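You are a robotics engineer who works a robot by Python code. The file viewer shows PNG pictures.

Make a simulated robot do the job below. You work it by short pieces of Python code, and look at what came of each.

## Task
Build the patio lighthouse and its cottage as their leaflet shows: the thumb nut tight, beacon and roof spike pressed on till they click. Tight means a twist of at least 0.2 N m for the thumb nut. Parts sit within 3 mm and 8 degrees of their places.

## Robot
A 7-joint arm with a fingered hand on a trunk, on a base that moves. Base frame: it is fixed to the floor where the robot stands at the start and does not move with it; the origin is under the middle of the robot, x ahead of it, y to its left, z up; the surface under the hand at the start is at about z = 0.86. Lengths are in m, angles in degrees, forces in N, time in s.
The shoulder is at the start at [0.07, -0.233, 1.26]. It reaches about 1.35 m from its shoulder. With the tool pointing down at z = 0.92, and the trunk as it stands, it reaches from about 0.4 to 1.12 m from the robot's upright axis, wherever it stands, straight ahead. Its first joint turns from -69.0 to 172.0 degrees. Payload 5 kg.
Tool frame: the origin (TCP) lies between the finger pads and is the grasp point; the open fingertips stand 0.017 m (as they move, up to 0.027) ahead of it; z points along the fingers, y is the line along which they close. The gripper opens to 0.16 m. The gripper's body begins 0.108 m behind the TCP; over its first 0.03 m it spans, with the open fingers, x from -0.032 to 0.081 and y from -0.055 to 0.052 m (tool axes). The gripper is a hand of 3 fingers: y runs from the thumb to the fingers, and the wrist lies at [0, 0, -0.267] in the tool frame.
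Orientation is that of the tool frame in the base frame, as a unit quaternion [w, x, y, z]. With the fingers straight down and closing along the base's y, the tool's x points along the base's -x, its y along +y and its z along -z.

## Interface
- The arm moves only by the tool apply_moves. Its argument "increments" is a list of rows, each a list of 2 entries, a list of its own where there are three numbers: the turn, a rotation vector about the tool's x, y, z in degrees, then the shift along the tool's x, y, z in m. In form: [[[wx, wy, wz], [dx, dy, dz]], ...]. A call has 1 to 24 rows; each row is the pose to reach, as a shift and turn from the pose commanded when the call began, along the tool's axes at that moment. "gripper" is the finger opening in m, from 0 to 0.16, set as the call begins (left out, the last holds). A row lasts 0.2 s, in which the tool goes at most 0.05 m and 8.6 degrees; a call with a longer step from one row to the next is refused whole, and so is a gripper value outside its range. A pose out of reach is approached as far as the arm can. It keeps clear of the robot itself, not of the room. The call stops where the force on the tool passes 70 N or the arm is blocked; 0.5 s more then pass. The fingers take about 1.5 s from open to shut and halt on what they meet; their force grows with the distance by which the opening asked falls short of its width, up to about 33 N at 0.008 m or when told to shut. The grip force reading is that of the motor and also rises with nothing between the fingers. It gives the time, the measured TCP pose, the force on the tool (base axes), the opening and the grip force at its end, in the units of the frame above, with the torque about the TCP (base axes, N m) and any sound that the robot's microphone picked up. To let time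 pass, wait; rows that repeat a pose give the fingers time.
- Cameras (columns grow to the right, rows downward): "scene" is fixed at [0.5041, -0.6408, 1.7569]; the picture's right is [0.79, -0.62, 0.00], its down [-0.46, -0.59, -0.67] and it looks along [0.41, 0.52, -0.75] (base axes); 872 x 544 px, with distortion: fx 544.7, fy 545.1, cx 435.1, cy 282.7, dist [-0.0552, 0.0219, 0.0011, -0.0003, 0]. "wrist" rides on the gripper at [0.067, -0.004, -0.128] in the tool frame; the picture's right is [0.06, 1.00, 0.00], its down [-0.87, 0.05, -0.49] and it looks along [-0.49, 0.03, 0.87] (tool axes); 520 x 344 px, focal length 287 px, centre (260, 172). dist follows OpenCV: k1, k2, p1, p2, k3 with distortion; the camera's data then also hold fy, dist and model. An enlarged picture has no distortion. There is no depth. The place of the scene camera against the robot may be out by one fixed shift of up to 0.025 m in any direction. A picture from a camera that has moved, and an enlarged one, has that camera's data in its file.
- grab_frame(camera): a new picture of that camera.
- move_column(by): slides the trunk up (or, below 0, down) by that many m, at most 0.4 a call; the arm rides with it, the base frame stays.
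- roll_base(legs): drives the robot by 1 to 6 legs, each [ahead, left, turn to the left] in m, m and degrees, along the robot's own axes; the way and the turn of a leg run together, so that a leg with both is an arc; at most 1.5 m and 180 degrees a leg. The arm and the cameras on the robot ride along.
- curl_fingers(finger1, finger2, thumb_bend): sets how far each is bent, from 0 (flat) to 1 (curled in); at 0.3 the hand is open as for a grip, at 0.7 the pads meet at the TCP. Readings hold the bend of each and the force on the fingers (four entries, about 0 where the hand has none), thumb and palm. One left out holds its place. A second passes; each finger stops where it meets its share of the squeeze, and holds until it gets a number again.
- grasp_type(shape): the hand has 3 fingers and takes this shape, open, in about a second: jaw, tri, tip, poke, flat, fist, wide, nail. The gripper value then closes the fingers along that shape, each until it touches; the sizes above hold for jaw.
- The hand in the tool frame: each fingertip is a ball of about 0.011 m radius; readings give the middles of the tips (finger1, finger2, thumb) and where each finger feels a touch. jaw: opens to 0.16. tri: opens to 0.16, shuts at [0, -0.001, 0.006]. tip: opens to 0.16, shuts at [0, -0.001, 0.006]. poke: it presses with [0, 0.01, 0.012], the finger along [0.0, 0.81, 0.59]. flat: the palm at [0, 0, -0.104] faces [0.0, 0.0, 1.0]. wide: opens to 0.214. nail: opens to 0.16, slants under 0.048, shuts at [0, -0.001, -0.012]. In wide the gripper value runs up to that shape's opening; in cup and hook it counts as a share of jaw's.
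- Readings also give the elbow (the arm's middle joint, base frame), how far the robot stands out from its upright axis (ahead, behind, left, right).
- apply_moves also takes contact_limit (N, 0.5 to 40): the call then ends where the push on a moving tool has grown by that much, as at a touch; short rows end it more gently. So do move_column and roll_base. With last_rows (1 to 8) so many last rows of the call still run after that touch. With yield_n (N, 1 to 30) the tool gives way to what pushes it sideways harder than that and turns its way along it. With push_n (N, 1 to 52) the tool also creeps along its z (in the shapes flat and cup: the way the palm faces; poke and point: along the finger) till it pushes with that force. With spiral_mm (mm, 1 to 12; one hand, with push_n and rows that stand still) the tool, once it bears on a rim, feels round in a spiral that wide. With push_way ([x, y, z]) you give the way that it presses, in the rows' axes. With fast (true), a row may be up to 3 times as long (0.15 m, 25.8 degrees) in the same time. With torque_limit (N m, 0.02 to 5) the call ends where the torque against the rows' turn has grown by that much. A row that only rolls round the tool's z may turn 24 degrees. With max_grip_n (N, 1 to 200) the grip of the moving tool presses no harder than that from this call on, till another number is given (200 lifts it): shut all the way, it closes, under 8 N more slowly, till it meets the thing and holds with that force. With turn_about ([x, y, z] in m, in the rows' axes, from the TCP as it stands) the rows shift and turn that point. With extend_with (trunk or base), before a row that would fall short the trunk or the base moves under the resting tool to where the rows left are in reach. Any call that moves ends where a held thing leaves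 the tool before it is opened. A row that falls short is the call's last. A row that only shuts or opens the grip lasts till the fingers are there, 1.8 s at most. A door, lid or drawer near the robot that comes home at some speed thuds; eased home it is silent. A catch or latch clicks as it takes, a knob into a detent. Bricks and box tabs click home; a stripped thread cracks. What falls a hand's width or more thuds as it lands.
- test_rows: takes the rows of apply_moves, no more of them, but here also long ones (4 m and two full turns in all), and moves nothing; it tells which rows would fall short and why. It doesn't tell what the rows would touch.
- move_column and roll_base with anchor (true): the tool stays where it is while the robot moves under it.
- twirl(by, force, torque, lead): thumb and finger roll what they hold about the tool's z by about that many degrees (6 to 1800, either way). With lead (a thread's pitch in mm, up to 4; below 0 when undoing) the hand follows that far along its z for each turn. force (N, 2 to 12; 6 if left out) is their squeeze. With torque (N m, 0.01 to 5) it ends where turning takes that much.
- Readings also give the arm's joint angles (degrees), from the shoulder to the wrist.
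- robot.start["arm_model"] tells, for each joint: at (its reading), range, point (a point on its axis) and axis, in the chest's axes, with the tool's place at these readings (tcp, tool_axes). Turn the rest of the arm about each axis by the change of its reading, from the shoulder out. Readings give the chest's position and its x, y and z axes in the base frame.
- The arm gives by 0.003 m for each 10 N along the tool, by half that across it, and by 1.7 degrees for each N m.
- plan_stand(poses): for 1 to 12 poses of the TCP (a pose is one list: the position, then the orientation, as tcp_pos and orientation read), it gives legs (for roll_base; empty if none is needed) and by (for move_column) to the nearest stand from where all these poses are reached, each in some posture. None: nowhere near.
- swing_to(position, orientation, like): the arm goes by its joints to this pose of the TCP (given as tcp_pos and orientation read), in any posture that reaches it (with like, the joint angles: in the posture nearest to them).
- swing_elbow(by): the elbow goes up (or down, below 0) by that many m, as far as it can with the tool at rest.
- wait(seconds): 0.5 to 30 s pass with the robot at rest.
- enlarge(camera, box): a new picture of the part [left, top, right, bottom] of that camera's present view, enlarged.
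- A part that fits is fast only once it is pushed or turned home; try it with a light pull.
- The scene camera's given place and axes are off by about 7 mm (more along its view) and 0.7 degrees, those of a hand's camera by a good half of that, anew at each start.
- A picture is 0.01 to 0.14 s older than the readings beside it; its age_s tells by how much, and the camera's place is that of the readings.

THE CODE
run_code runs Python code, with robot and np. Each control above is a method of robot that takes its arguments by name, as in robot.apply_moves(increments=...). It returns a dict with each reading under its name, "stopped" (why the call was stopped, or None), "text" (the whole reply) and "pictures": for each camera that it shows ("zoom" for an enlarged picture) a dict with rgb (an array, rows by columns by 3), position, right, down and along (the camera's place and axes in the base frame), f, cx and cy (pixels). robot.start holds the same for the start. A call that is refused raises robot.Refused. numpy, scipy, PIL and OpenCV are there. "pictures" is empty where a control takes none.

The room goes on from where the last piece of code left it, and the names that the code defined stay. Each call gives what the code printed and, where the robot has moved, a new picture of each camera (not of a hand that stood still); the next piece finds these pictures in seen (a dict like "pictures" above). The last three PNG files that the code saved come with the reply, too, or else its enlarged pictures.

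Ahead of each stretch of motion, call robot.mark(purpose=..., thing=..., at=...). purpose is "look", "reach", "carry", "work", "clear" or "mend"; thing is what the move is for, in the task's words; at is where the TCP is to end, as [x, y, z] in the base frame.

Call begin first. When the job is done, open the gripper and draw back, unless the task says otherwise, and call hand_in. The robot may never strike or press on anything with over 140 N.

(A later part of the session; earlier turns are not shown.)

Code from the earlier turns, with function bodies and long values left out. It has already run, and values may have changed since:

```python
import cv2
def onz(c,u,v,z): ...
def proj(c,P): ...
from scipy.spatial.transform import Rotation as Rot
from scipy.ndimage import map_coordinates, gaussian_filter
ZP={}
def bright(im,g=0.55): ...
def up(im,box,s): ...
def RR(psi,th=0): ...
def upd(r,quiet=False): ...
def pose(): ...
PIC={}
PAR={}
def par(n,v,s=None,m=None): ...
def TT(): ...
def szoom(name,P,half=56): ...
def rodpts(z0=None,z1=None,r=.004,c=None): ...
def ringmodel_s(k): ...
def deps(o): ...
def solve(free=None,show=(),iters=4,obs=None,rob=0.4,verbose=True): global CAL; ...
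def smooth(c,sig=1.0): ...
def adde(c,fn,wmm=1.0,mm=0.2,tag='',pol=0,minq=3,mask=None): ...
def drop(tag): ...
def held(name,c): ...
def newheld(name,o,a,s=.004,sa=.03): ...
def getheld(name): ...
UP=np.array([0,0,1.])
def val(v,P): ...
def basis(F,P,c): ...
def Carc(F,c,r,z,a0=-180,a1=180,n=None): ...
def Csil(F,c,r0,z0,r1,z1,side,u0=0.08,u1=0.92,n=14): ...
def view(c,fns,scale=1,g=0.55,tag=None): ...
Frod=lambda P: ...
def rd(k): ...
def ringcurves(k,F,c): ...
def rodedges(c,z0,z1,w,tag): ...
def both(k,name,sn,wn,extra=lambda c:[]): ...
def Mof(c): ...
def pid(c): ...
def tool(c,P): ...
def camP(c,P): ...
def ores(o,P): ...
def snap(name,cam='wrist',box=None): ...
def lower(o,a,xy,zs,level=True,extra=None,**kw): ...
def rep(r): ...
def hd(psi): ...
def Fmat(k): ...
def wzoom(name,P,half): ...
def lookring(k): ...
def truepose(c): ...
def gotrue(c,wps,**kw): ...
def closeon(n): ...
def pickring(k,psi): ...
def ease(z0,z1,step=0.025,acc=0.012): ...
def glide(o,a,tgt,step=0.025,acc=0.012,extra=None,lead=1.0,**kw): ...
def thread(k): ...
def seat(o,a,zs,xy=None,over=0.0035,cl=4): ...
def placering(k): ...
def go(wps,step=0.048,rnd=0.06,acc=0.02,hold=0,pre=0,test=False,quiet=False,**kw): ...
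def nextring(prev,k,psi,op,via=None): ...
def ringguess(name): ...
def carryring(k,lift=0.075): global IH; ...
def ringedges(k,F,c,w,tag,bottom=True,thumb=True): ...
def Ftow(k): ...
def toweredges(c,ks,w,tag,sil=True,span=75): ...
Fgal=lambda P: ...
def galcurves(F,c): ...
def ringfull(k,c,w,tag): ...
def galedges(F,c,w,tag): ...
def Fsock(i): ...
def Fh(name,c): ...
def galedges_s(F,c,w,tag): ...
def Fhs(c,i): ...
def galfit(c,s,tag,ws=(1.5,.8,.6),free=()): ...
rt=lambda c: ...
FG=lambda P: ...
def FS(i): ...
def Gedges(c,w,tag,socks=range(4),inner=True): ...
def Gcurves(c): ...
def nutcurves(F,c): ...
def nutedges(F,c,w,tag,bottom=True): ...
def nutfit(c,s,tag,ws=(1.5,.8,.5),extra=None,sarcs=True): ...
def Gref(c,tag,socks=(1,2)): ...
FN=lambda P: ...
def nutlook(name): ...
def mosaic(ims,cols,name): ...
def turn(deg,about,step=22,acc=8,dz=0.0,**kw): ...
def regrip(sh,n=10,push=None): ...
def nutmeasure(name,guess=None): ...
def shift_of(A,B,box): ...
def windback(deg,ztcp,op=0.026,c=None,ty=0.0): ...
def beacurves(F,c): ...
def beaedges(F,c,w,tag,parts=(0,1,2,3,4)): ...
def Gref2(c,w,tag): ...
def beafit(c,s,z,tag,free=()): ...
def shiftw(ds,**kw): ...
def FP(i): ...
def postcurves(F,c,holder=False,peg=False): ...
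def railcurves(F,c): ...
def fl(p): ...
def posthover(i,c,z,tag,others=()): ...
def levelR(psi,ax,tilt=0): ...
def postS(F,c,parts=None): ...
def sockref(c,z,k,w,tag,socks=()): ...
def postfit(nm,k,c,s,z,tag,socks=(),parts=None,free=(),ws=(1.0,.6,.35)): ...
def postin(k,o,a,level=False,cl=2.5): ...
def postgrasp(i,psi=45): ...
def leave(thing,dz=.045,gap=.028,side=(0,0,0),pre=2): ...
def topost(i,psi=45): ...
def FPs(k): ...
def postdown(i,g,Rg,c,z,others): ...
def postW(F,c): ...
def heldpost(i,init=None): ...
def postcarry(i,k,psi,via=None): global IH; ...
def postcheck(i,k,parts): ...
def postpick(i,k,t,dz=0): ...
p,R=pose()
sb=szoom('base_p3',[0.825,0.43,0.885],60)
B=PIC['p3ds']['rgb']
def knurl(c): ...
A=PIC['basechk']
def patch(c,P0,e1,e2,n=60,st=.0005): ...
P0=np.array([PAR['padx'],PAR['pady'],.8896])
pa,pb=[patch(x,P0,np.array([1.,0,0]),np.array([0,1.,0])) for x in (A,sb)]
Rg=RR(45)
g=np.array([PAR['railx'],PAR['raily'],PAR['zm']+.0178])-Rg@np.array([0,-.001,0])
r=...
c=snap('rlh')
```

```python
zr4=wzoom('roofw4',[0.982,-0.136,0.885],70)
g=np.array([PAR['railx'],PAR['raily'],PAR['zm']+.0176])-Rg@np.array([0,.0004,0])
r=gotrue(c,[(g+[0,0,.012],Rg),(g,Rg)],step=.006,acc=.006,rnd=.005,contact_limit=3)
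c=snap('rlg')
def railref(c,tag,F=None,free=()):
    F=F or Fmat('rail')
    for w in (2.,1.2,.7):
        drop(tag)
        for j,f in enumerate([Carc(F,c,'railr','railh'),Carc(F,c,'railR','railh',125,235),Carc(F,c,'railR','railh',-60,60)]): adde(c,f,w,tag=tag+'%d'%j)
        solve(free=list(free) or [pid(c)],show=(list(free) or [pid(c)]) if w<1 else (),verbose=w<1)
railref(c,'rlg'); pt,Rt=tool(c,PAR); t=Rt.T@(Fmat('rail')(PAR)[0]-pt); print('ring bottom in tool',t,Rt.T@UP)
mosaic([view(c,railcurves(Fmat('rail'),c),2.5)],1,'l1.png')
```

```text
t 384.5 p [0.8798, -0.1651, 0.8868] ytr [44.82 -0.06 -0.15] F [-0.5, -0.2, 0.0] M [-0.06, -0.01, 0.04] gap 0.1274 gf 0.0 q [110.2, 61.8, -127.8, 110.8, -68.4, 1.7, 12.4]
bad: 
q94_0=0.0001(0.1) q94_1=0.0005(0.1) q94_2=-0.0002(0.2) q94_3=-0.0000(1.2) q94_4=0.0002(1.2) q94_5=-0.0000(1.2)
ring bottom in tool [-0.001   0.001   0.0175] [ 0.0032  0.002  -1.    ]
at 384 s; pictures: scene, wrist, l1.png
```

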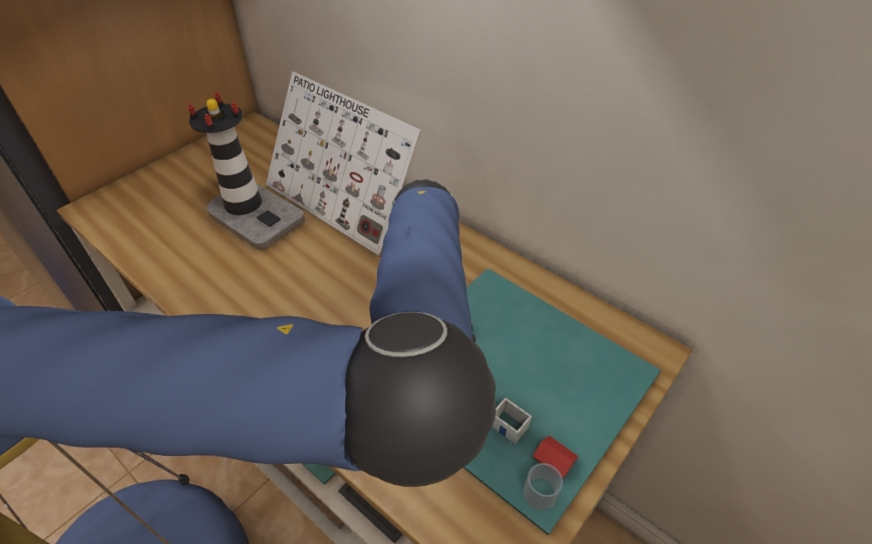

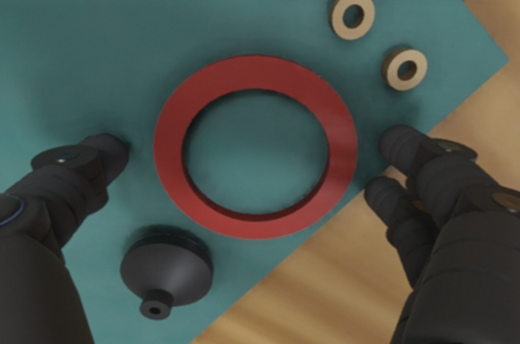

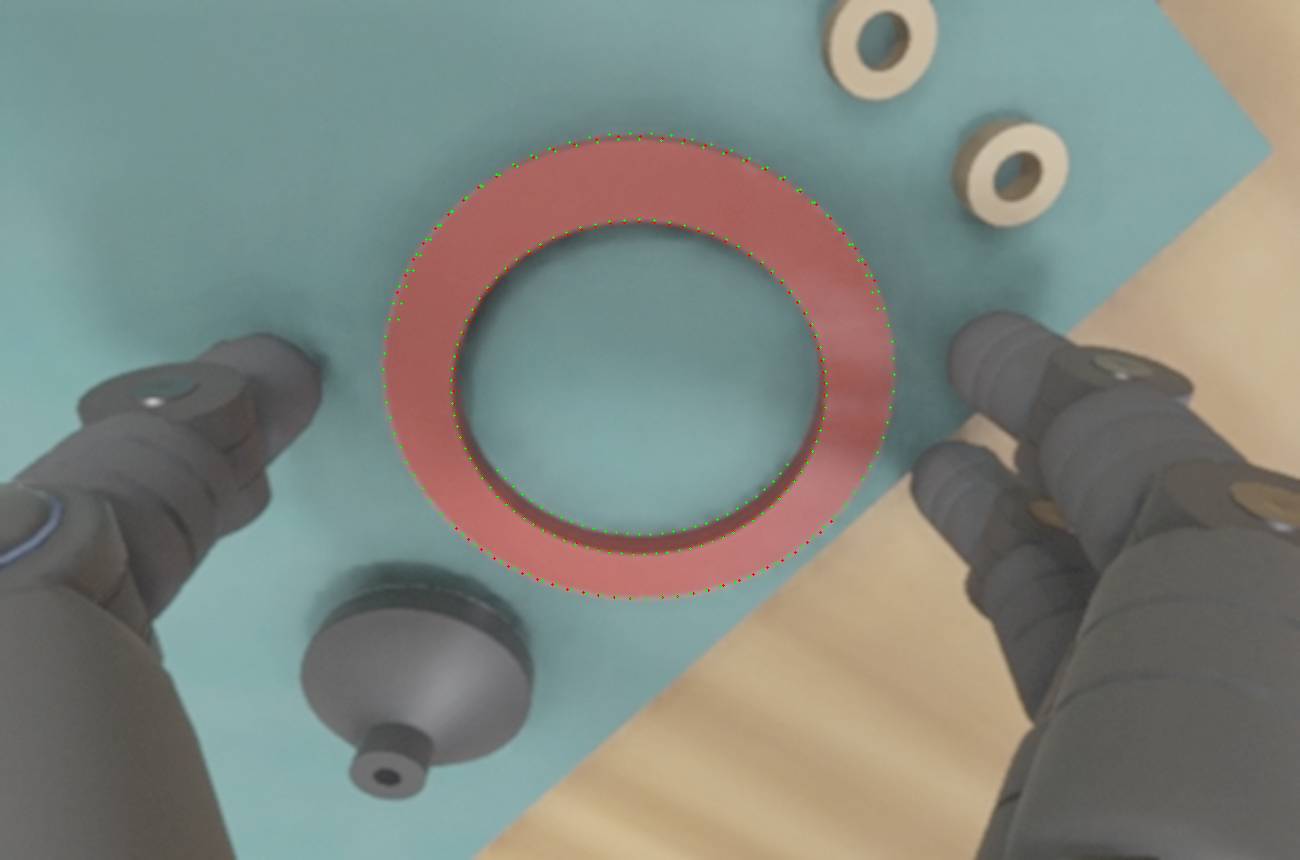

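```python
r=regrip([-.001,.0005,.0003],10)
print(r['touch'])
assert r['finger forces'][4]>4
p,R=pose()
robot.mark(purpose='carry',thing='red rail ring',at=fl([PAR['Gx'],PAR['Gy'],1.169]))
r=go([(p+[0,0,.035],R)],step=.012,acc=.006)
c=snap('rll'); newheld('hR',[0,.0004,.0172],[0,0,-1],s=.002,sa=.05)
railref(c,'rll',held('hR',c),['hR'])
print(r['fingertips'],r['finger forces'])
mosaic([view(c,railcurves(held('hR',c),c),2.5)],1,'l1.png')
```

```text
t 386.4 p [0.8811, -0.1621, 0.8875] ytr [44.82 -0.17 -0.19] F [0.0, 0.8, 3.8] M [0.13, 0.13, -0.01] gap 0.1053 gf 5.6 q [110.1, 61.7, -127.7, 110.6, -68.4, 1.9, 12.4]
   | mean force: [-0.44, 0.49, 2.05]
   | touch: [[0.013, 0.0564, 0.0135], [-0.0118, 0.0712, 0.0177], [0.0002, -0.054, 0.0095]]
[[0.0148, 0.0577, 0.0054], [-0.0145, 0.0667, 0.0068], [-0.0005, -0.0644, 0.0046]] [3.6, 0.9, 0.1, 0.0, 1.8, 0.0]
[[0.013, 0.0564, 0.0135], [-0.0118, 0.0712, 0.0177], [0.0002, -0.054, 0.0095]]
Traceback (most recent call last):
  File "code136", line 4, in <module>
    assert r['finger forces'][4]>4
           ^^^^^^^^^^^^^^^^^^^^^^^
AssertionError
at 386 s; pictures: scene, wrist
```

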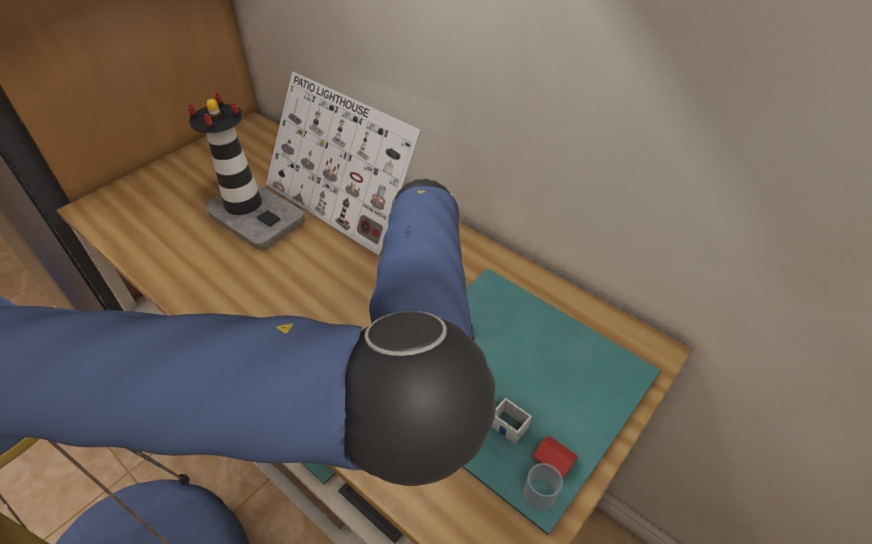

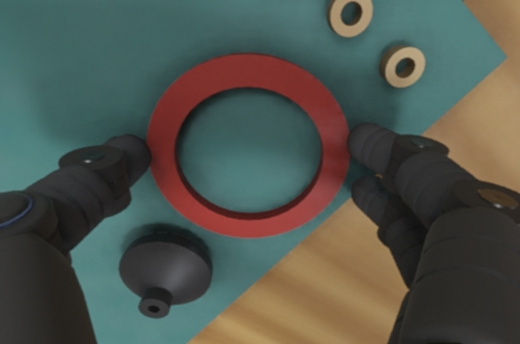

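```python
r=upd(robot.apply_moves(increments=[[[0,0,0],[0,0,-.0012]]]*5,gripper=0.0,max_grip_n=10)); print(r['fingertips'],r['finger forces'])
c=snap('rlc'); newheld('hR',[0,-.003,.018],[0,0,-1],s=.003,sa=.05)
railref(c,'rlc',held('hR',c),['hR'])
mosaic([view(c,railcurves(held('hR',c),c),2.5)],1,'l1.png')
```

```text
t 387.5 p [0.8814, -0.1623, 0.8877] ytr [44.82 -0.17 -0.19] F [-0.2, -0.4, 2.1] M [0.07, 0.06, 0.01] gap 0.1006 gf 4.4 q [110.2, 61.7, -127.7, 110.6, -68.5, 1.9, 12.4]
   | mean force: [-0.43, 0.06, 2.25]
   | touch: [[0.0117, 0.051, 0.0116], [-0.0156, 0.0667, 0.0195], [0.0005, -0.0538, 0.0097]]
[[0.0148, 0.0577, 0.0054], [-0.0142, 0.064, 0.0067], [0.0001, -0.0622, 0.0054]] [4.3, 0.7, 0.1, 0.0, 3.6, 0.0]
bad: 
hRx=-0.0007(0.2) hRy=-0.0020(0.1) hRz=0.0187(0.5) hRa=0.0111(10.0) hRb=0.0101(7.7)
at 388 s; pictures: scene, wrist, l1.png
```

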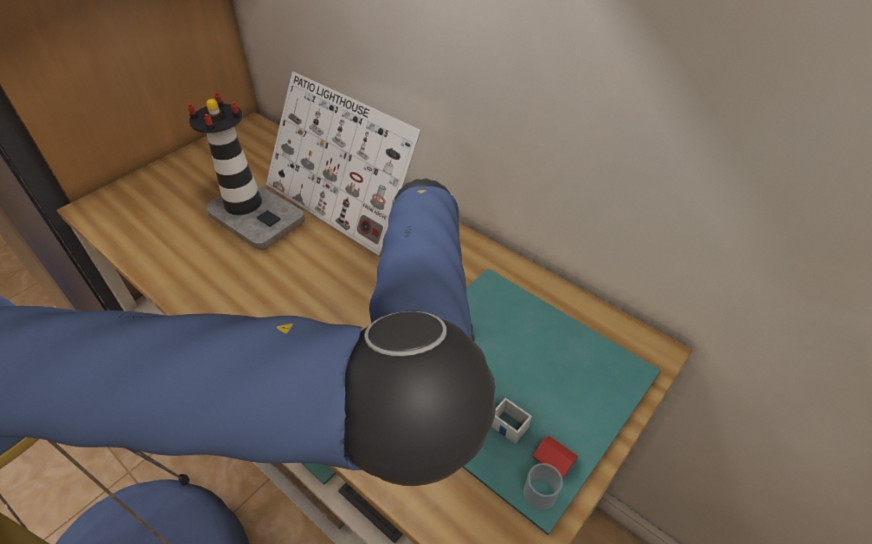

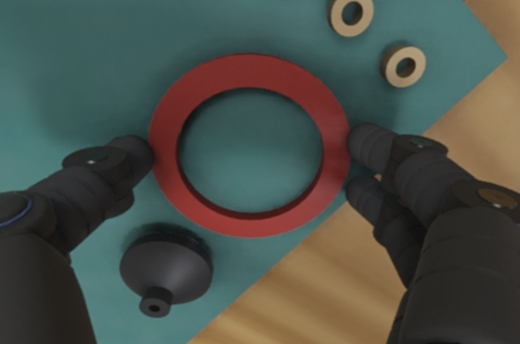

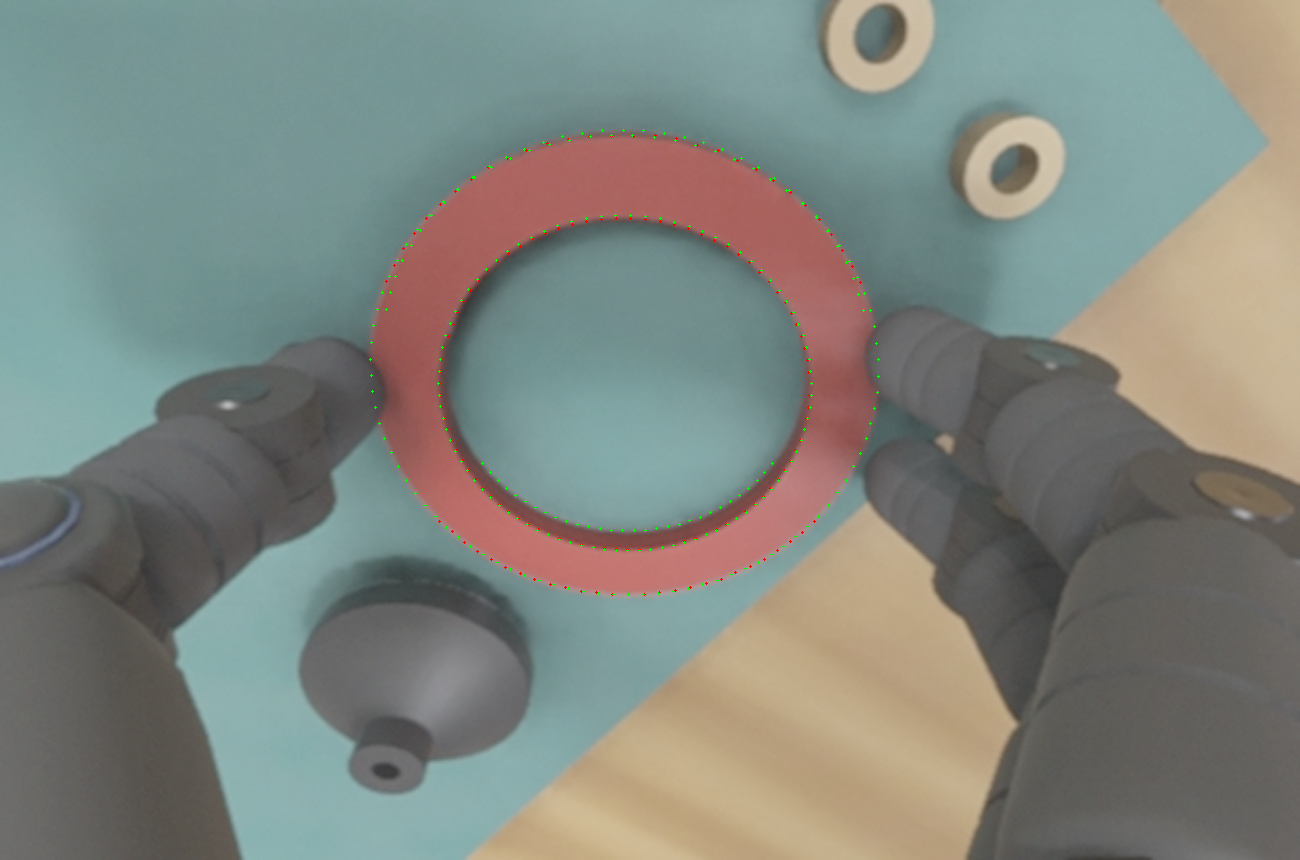

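```python
r=upd(robot.apply_moves(increments=[[[0,0,0],[0,0,-.001]]]+[[[0,0,0],[0,0,-.0018]]]*4)); print(r['fingertips'],r['finger forces'])
c=snap('rlc2'); drop('rlc')
railref(c,'rlc',held('hR',c),['hR'])
print(held('hR',c)(PAR))
mosaic([view(c,railcurves(held('hR',c),c),2.5)],1,'l1.png')
```

```text
t 388.9 p [0.8799, -0.163, 0.8902] ytr [44.82 -0.11 -0.04] F [-0.6, 0.5, 2.5] M [0.02, 0.0, -0.02] gap 0.0952 gf 4.3 q [110.4, 61.7, -127.6, 110.8, -68.7, 1.8, 12.6]
   | mean force: [0.09, -0.18, 1.63]
   | touch: [[0.0131, 0.0506, 0.0126], -, [0.0001, -0.0538, 0.0133]]
[[0.0147, 0.0544, 0.0055], [-0.0149, 0.0586, 0.0067], [0.0, -0.0602, 0.0049]] [3.2, 0.1, 0.0, 0.1, 2.9, 0.0]
bad: 
hRx=-0.0013(0.2) hRy=-0.0024(0.1) hRz=0.0210(0.5) hRa=0.0121(10.3) hRb=0.0067(7.9)
(array([ 0.8833, -0.1638,  0.8686]), array([-0.0096, -0.0016,  1.    ]))
at 389 s; pictures: scene, wrist, l1.png
```

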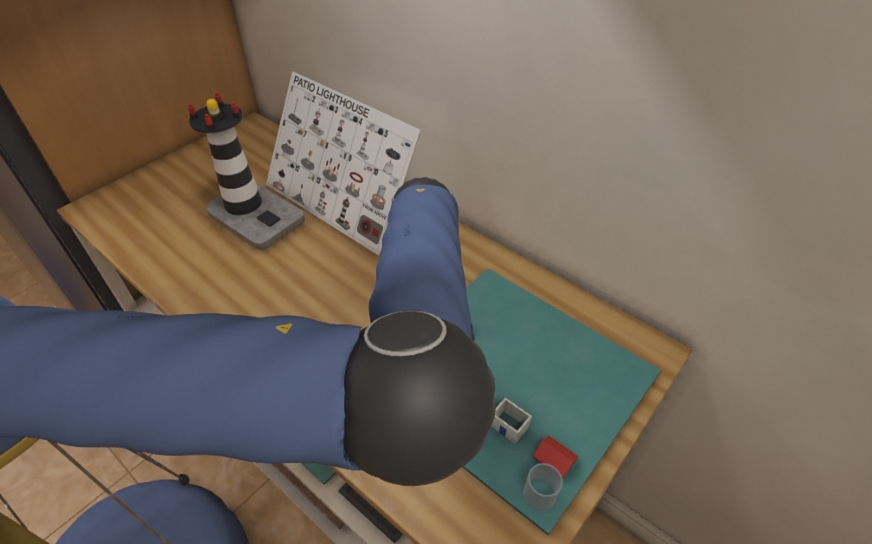

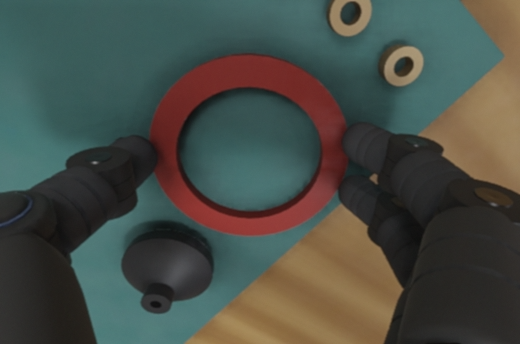

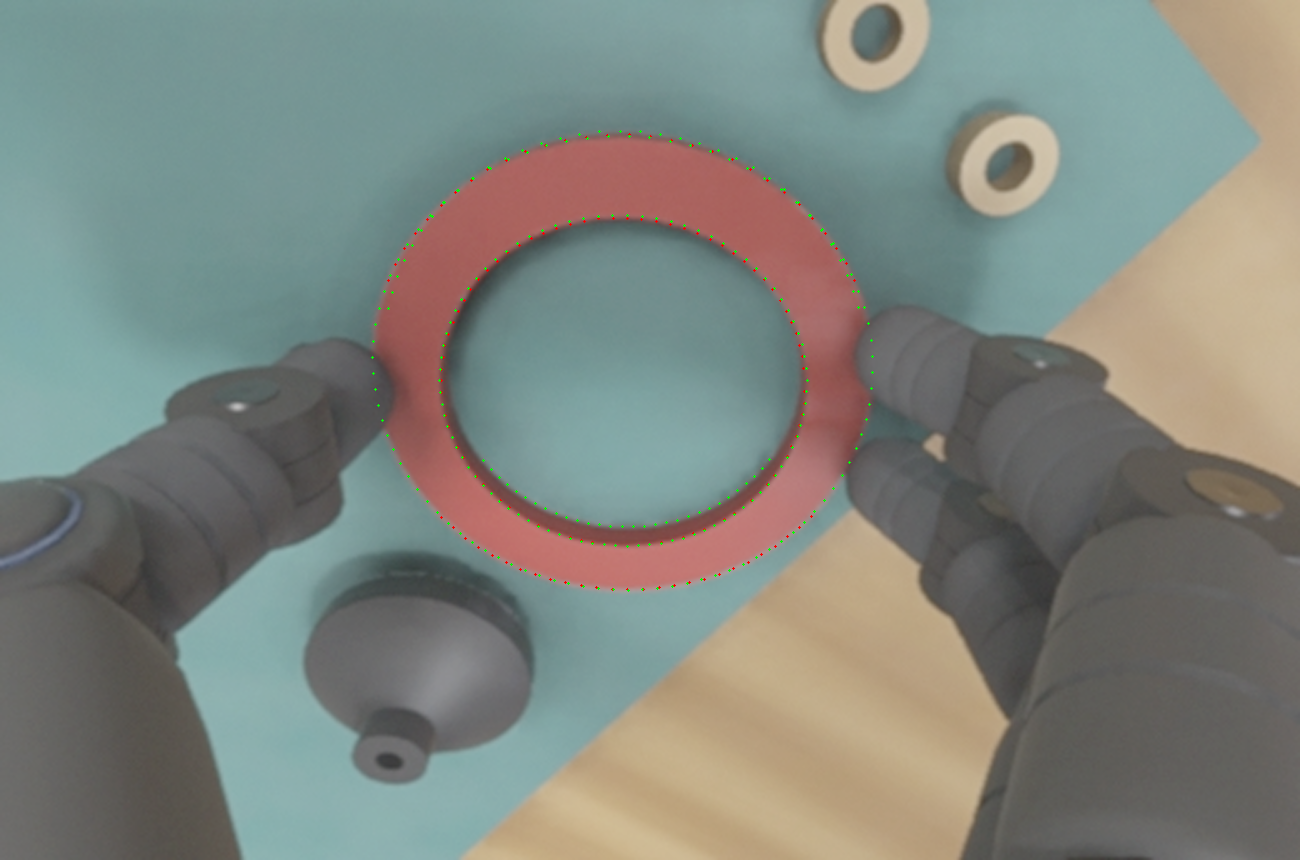

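```python
drop('rlc'); drop('rlg'); drop('rlh'); drop('POr')
C=camP(c,PAR)
for w in (4,2.,1.2,.7):
    drop('rlc')
    for j,f in enumerate([Carc(Fmat('rail'),c,'railr','railh'),Carc(Fmat('rail'),c,'railR','railh',125,235),Carc(Fmat('rail'),c,'railR','railh',-60,60)]): adde(c,f,w,tag='rlc%d'%j)
    for i in (0,1): adde(c,Carc(FP(i),c,'holr',-.001),min(w,1.5),tag='rlch%d'%i)
    solve(free=['railx','raily',pid(c)],show=['railx','raily',pid(c)] if w<1 else (),verbose=w<1)
C=camP(c,PAR)
E=[onz(C,u/2.5,v/2.5,PAR['zm']) for u,v in ((1260,141),(1050,330),(830,523),(640,696),(465,858))]; print(np.round(E,4))
E=np.array(E)[:,:2]; m=E.mean(0); d=np.linalg.svd(E-m)[2][0]; d*=np.sign(d[0]); n=np.array([-d[1],d[0]])
print('edge azimuth',np.degrees(np.arctan2(d[1],d[0])),'ring centre to edge',(m-[PAR['railx'],PAR['raily']])@n, (E-m)@n)
zz=wzoom('matedge',[PAR['railx']+.02,PAR['raily']+.06,PAR['zm']],50); zc=wzoom('matcorner',E[0].tolist()+[PAR['zm']],40)
sm=szoom('matedge_s',[0.77,-0.12,PAR['zm']],25)
mosaic([view(c,railcurves(Fmat('rail'),c),1.6),view(zz,[],1.6),view(ZP['posts'],[]) if 0 else bright(PIC['posts2']['rgb']),view(zc,[],1.6)],2,'l1.png')
Cs=camP(PIC['posts2'],PAR); a_=onz(Cs,65,186,PAR['zm']); print('corner',a_, proj(Cs,a_+[0,0,-.004]),proj(Cs,a_+[0,0,-.008]))
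```

```text
bad: p1hr:0.39 rlc0:0.53 rlc1:0.50 rlc2:0.44
railx=0.8796(0.1) raily=-0.1629(0.1) q96_0=-0.0009(0.1) q96_1=0.0002(0.2) q96_2=-0.0006(0.3) q96_3=-0.0000(1.2) q96_4=0.0001(1.2) q96_5=-0.0001(1.1)
[[ 0.7561 -0.1209  0.8688]
 [ 0.8038 -0.1118  0.8688]
 [ 0.8695 -0.1005  0.8688]
 [ 0.9483 -0.0852  0.8688]
 [ 1.0507 -0.0644  0.8688]]
edge azimuth 10.81223194206879 ring centre to edge 0.06406603776379903 [ 0.0004  0.0004 -0.0008 -0.0006  0.0006]
corner [ 0.7555 -0.121   0.8688] [ 66.5868 194.9738] [ 68.1645 203.8964]
at 389 s; pictures: l1.png
```

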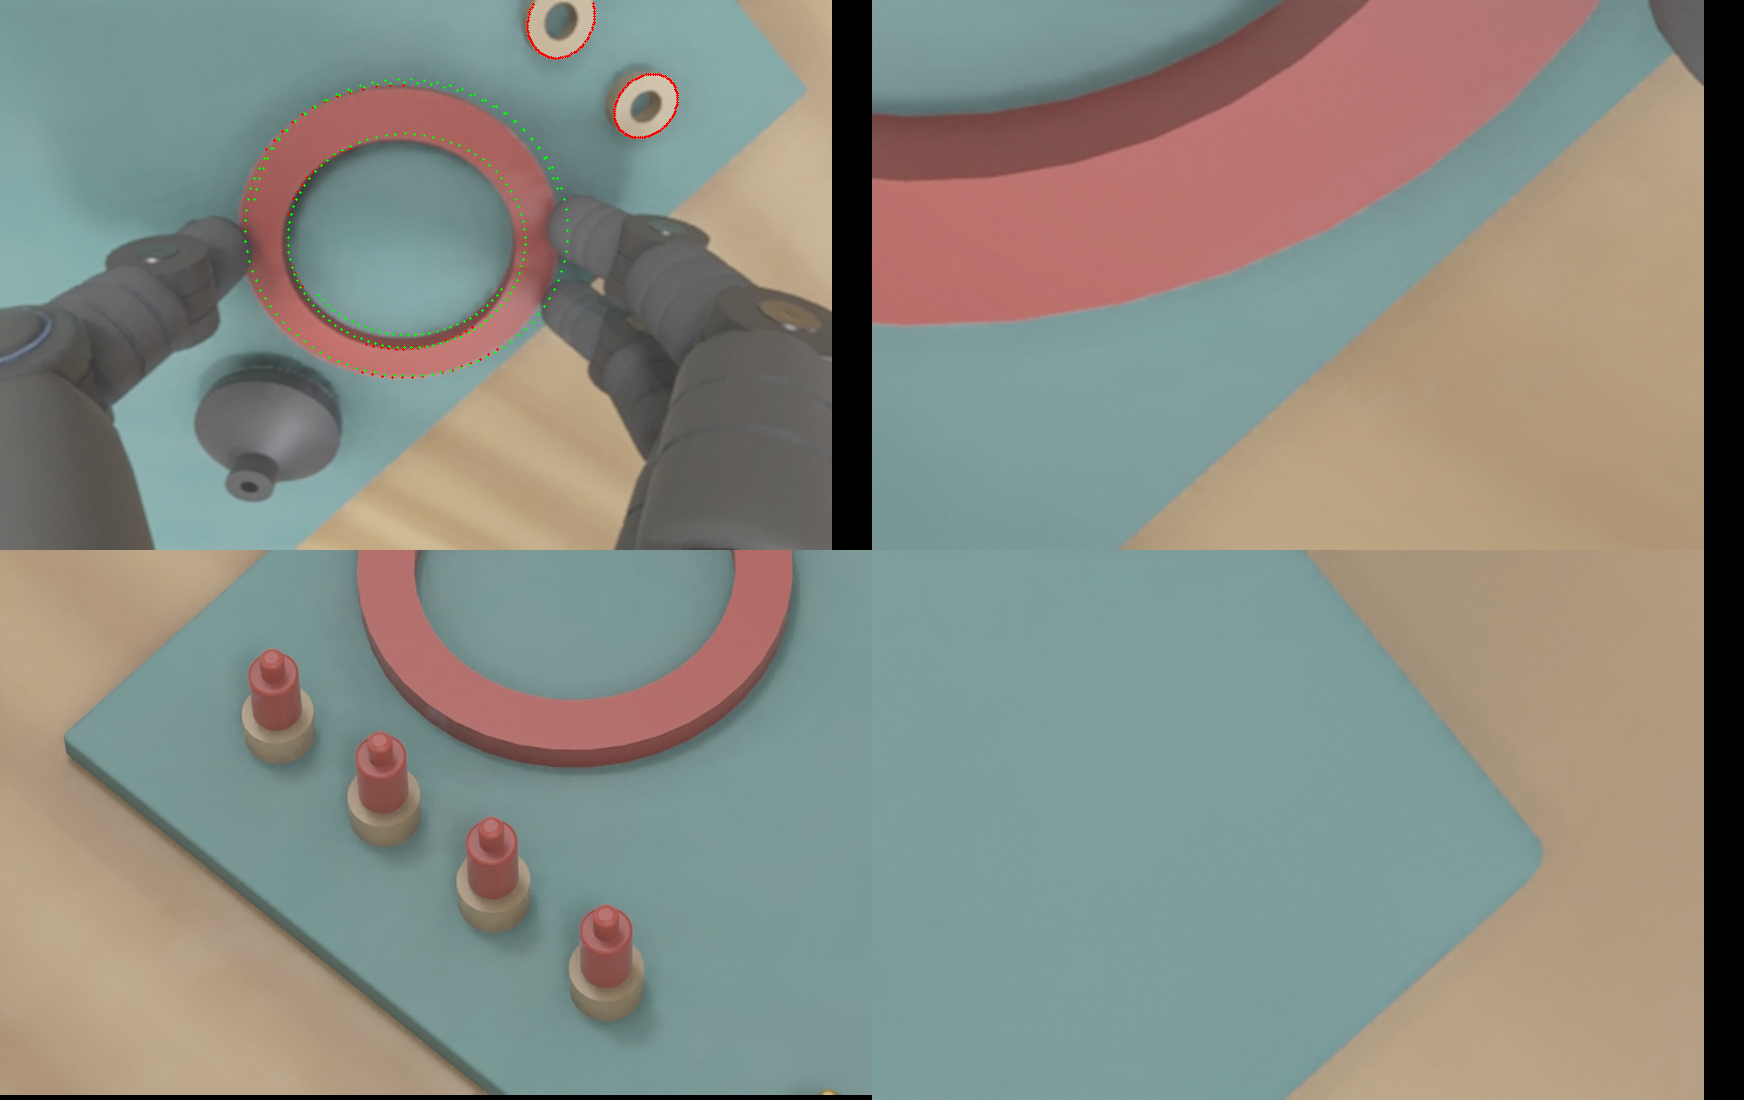

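```python
drop('rlc'); par('rl2x',.8824); par('rl2y',-.1636); F2=Fmat('rl2')
for w in (2.,1.2,.7):
    drop('rlc')
    for j,f in enumerate([Carc(F2,c,'railr','railh'),Carc(F2,c,'railR','railh',125,235),Carc(F2,c,'railR','railh',-60,60)]): adde(c,f,w,tag='rlc%d'%j)
    for i in (0,1): adde(c,Carc(FP(i),c,'holr',-.001),min(w,1.5),tag='rlch%d'%i)
    solve(free=['rl2',pid(c)],show=['rl2',pid(c)] if w<1 else (),verbose=w<1)
rc=F2(PAR)[0]; nn=hd(100.8); print('to edge',(m-rc[:2])@n)
Rg=Rot.from_rotvec(-np.radians(1.85)*hd(10.8)).as_matrix()@RR(10.8)
print('tip heights rel. TCP',(Rg@np.array([[0,.073,.006],[0,-.074,.005]]).T)[2])
thz=(Rg@np.array([0,-.074,.005]))[2]
g=rc+.0055*nn; g[2]=PAR['zm']+.0115-thz; print(g)
p,R=pose(); robot.mark(purpose='mend',thing='red rail ring',at=fl(g))
r=gotrue(c,[(tool(c,PAR)[0]+[0,0,.008],R),(g+[0,0,.014],Rg),(g+[0,0,.008],Rg)],step=.03,acc=.02,rnd=.004,pre=1,gripper=.124)
c=snap('rl2h'); railref(c,'rl2h',F2); pt,Rt=tool(c,PAR); print('ring in tool',Rt.T@(rc-pt),Rt.T@UP,r['fingertips'])
mosaic([view(c,railcurves(F2,c),2.5)],1,'l1.png')
```

```text
bad: 
q96_0=-0.0007(0.1) q96_1=-0.0000(0.2) q96_2=-0.0001(0.2) q96_3=-0.0000(1.2) q96_4=0.0002(1.2) q96_5=-0.0001(1.2) rl2x=0.8826(0.2) rl2y=-0.1639(0.2)
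to edge 0.06554144118632153
tip heights rel. TCP [-0.0084 -0.0026]
[ 0.8815 -0.1585  0.8829]
t 391.9 p [0.8827, -0.1581, 0.8895] ytr [10.67  0.09  1.5 ] F [0.1, -0.3, 0.1] M [-0.01, 0.0, 0.0] gap 0.1236 gf 0.2 q [108.5, 61.1, -125.2, 111.1, -70.5, 0.1, 47.7]
bad: 
q97_0=0.0000(0.1) q97_1=-0.0003(0.1) q97_2=0.0003(0.2) q97_3=-0.0001(1.2) q97_4=-0.0001(1.2) q97_5=-0.0000(1.2)
ring in tool [ 0.0007 -0.0049  0.0213] [-0.0024 -0.0276 -0.9996] [[0.0154, 0.0717, 0.0069], [-0.0143, 0.0723, 0.0071], [-0.0003, -0.074, 0.0046]]
at 392 s; pictures: scene, wrist, l1.png
```

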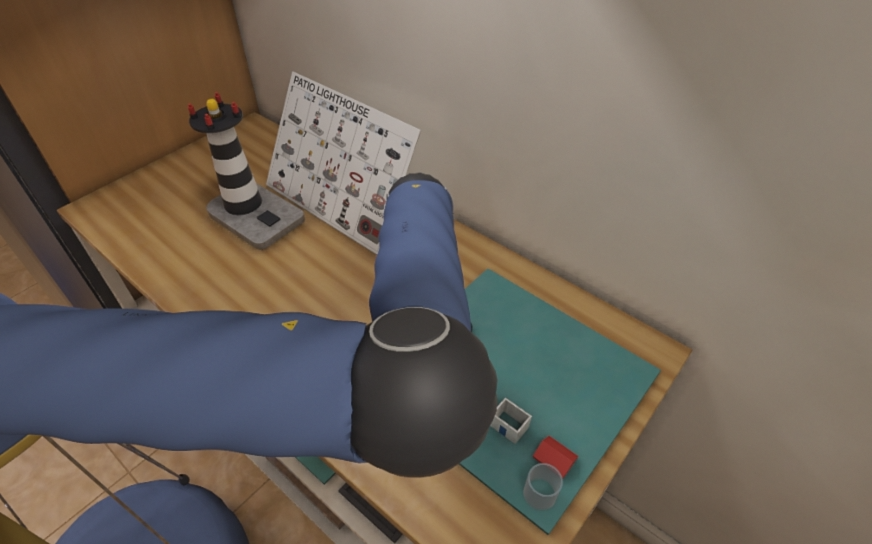

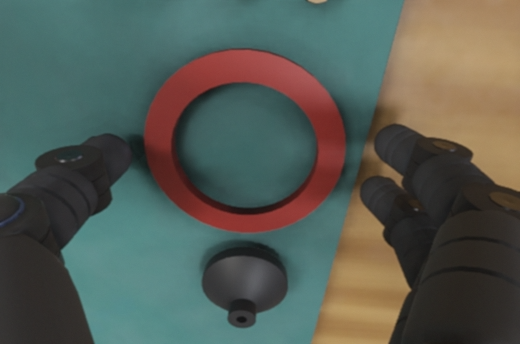

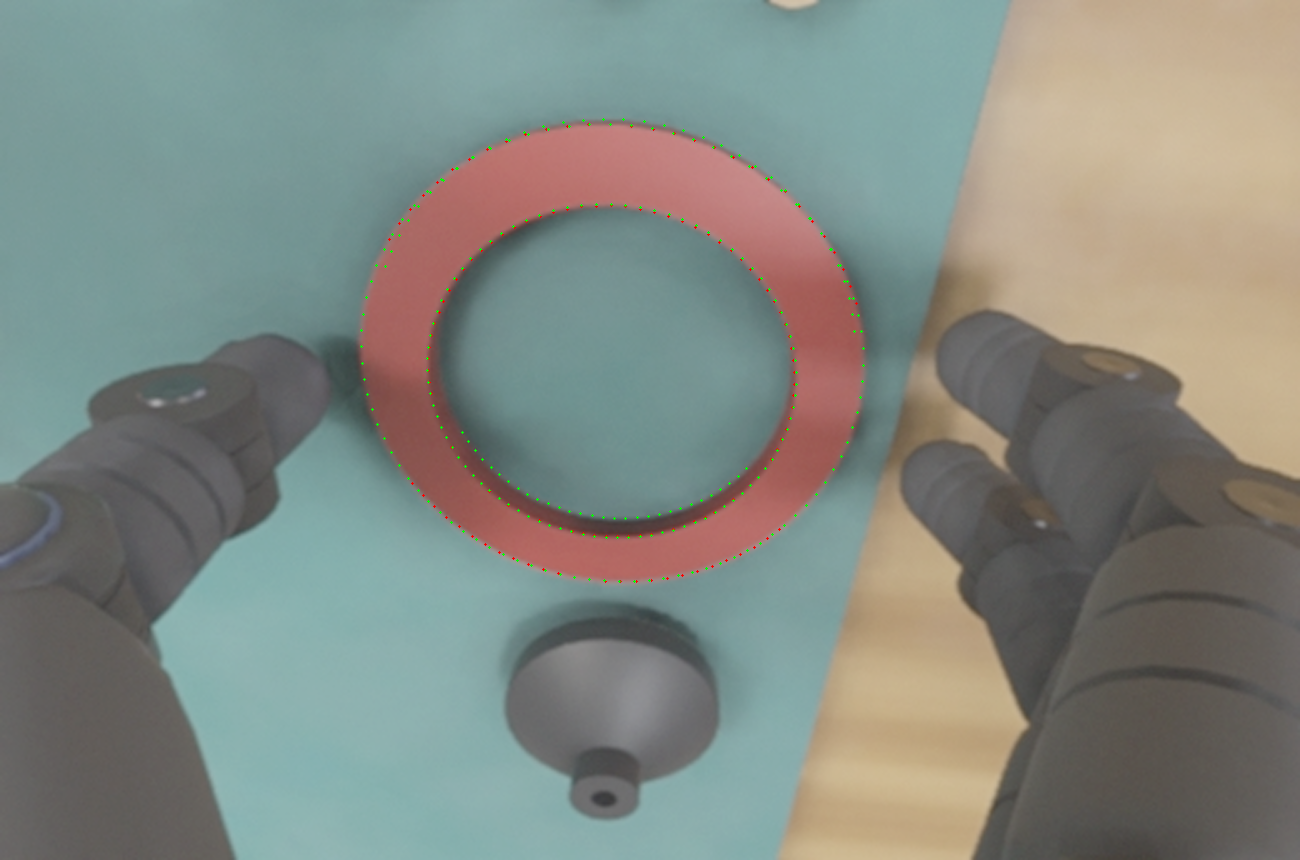

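```python
r=shiftw([[0,0,-h] for h in (.002,.004,.0055,.007,.008,.009,.010)],contact_limit=2.5); print(r['fingertips'],r['finger forces'])
c=snap('rl2g'); railref(c,'rl2g',F2); pt,Rt=tool(c,PAR); print('ring in tool',Rt.T@(rc-pt),Rt.T@UP,'tip heights',(pt+np.array(r['fingertips'])@Rt.T)[:,2]-PAR['zm'])
```

```text
t 393.8 p [0.8831, -0.1593, 0.8823] ytr [10.79  0.2   1.52] F [1.3, 0.2, 0.8] M [-0.03, -0.02, 0.01] gap 0.1238 gf 0.2 q [107.9, 61.1, -125.2, 110.9, -70.0, -0.4, 47.3]
   | stopped in row 7: the force on the tool changed by as much as was asked; the commanded pose now lies on the row's line, as far along as the tool got
[[0.0154, 0.0717, 0.0069], [-0.0143, 0.0723, 0.0071], [-0.0003, -0.074, 0.0046]] [0.0, 0.0, 0.0, 0.0, 0.2, 0.0]
bad: 
q98_0=0.0002(0.1) q98_1=-0.0000(0.1) q98_2=0.0005(0.2) q98_3=-0.0001(1.2) q98_4=-0.0002(1.2) q98_5=0.0000(1.2)
ring in tool [ 0.0007 -0.0042  0.0145] [-0.0027 -0.0268 -0.9996] tip heights [0.0055 0.0054 0.0118]
at 394 s; pictures: scene, wrist
```

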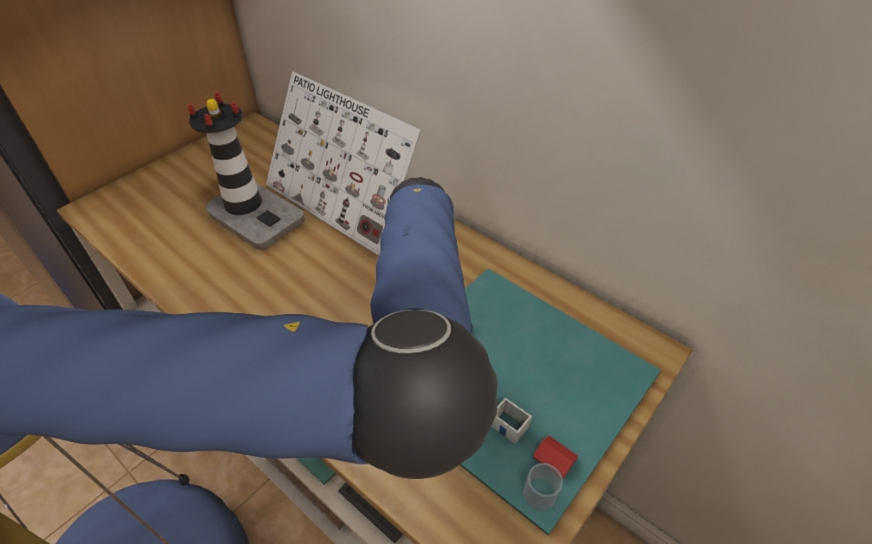

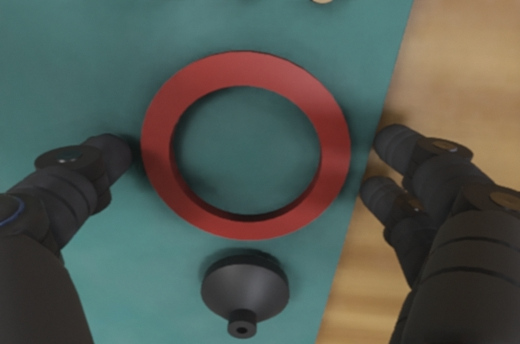

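```python
r=shiftw([nn*d+[0,0,.0004] for d in (.004,.009,.014,.019)],contact_limit=5); print(r['fingertips'],r['finger forces'])
c=snap('rl2p'); drop('rlc'); drop('rl2'); PAR['rl2x']+=.014*nn[0]; PAR['rl2y']+=.014*nn[1]
railref(c,'rl2p',F2,['rl2']); pt,Rt=tool(c,PAR); rc=F2(PAR)[0]; t=Rt.T@(rc-pt); print('ring in tool',t,'to edge',(m-rc[:2])@n)
mosaic([view(c,railcurves(F2,c),2.5)],1,'l1.png')
```

```text
t 395.0 p [0.878, -0.1405, 0.8826] ytr [10.79  0.19  1.63] F [-0.6, 0.3, -0.8] M [0.0, 0.01, 0.0] gap 0.1238 gf 0.1 q [107.2, 59.9, -124.4, 111.8, -70.1, -0.7, 49.6]
[[0.0154, 0.0717, 0.0069], [-0.0143, 0.0723, 0.0071], [-0.0005, -0.0751, 0.0043]] [0.0, 0.0, 0.1, 0.1, 0.4, 0.1]
bad: 
rl2x=0.8797(0.1) rl2y=-0.1505(0.1)
ring in tool [ 0.0004 -0.0101  0.0143] to edge 0.05189738595858414
at 395 s; pictures: scene, wrist, l1.png
```

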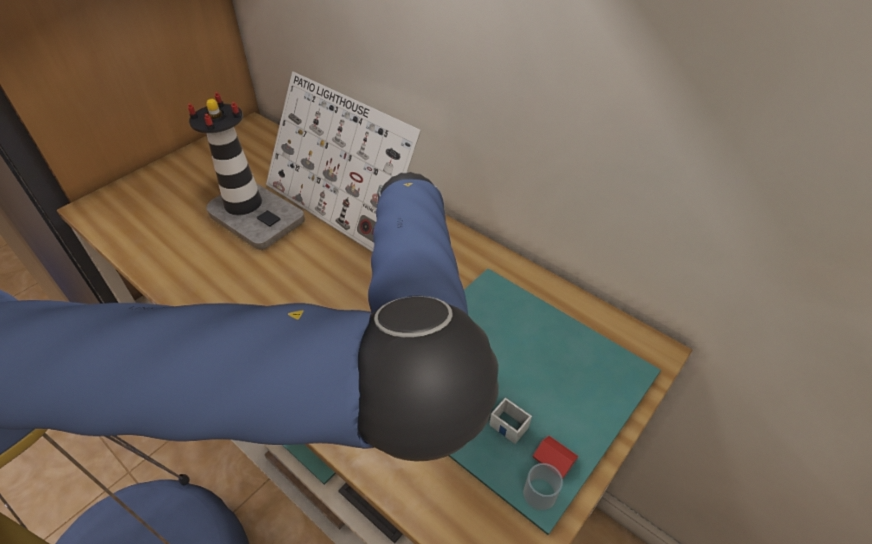

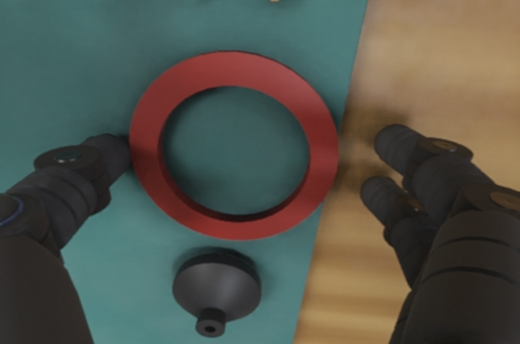

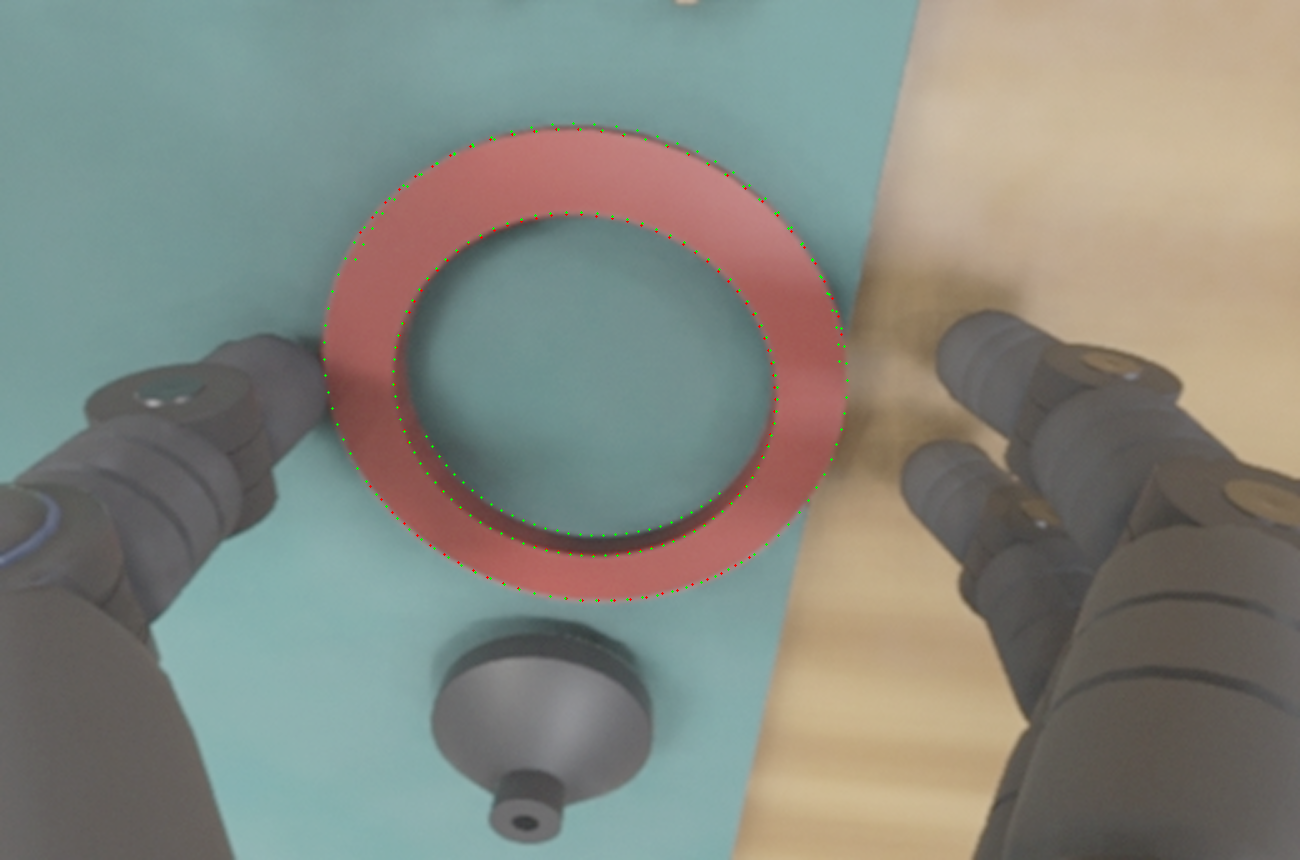

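```python
r=regrip([0,0,0],10)
c=snap('rl2c'); drop('rl2'); pt,Rt=tool(c,PAR)
yy=r['fingertips'][2][1]+.0635
newheld('hR',[0,yy,.0143],Rt.T@UP,s=.003,sa=.05); railref(c,'rl2c',held('hR',c),['hR']); print(held('hR',c)(PAR))
mosaic([view(c,railcurves(held('hR',c),c),2.5)],1,'l1.png')
```

```text
t 397.6 p [0.8784, -0.1415, 0.8832] ytr [10.91  0.17  1.86] F [1.0, -0.2, 2.1] M [-0.15, 0.0, 0.0] gap 0.0968 gf 10.2 q [107.2, 59.8, -124.4, 111.8, -70.2, -0.8, 49.6]
   | mean force: [-0.07, -0.62, 1.91]
   | touch: [[0.0143, 0.049, 0.0065], [-0.0133, 0.0495, 0.0074], [-0.0004, -0.0542, 0.0082]]
[[0.0154, 0.0586, 0.0061], [-0.0149, 0.0583, 0.0056], [-0.0002, -0.0632, 0.0047]] [4.8, 4.2, 0.0, 0.0, 9.9, 0.1]
bad: 
hRx=0.0003(0.2) hRy=-0.0021(0.1) hRz=0.0146(0.5) hRa=-0.0044(9.1) hRb=-0.0372(7.1)
(array([ 0.8785, -0.143 ,  0.8688]), array([ 0.0049, -0.0057,  1.    ]))
at 398 s; pictures: scene, wrist, l1.png
```

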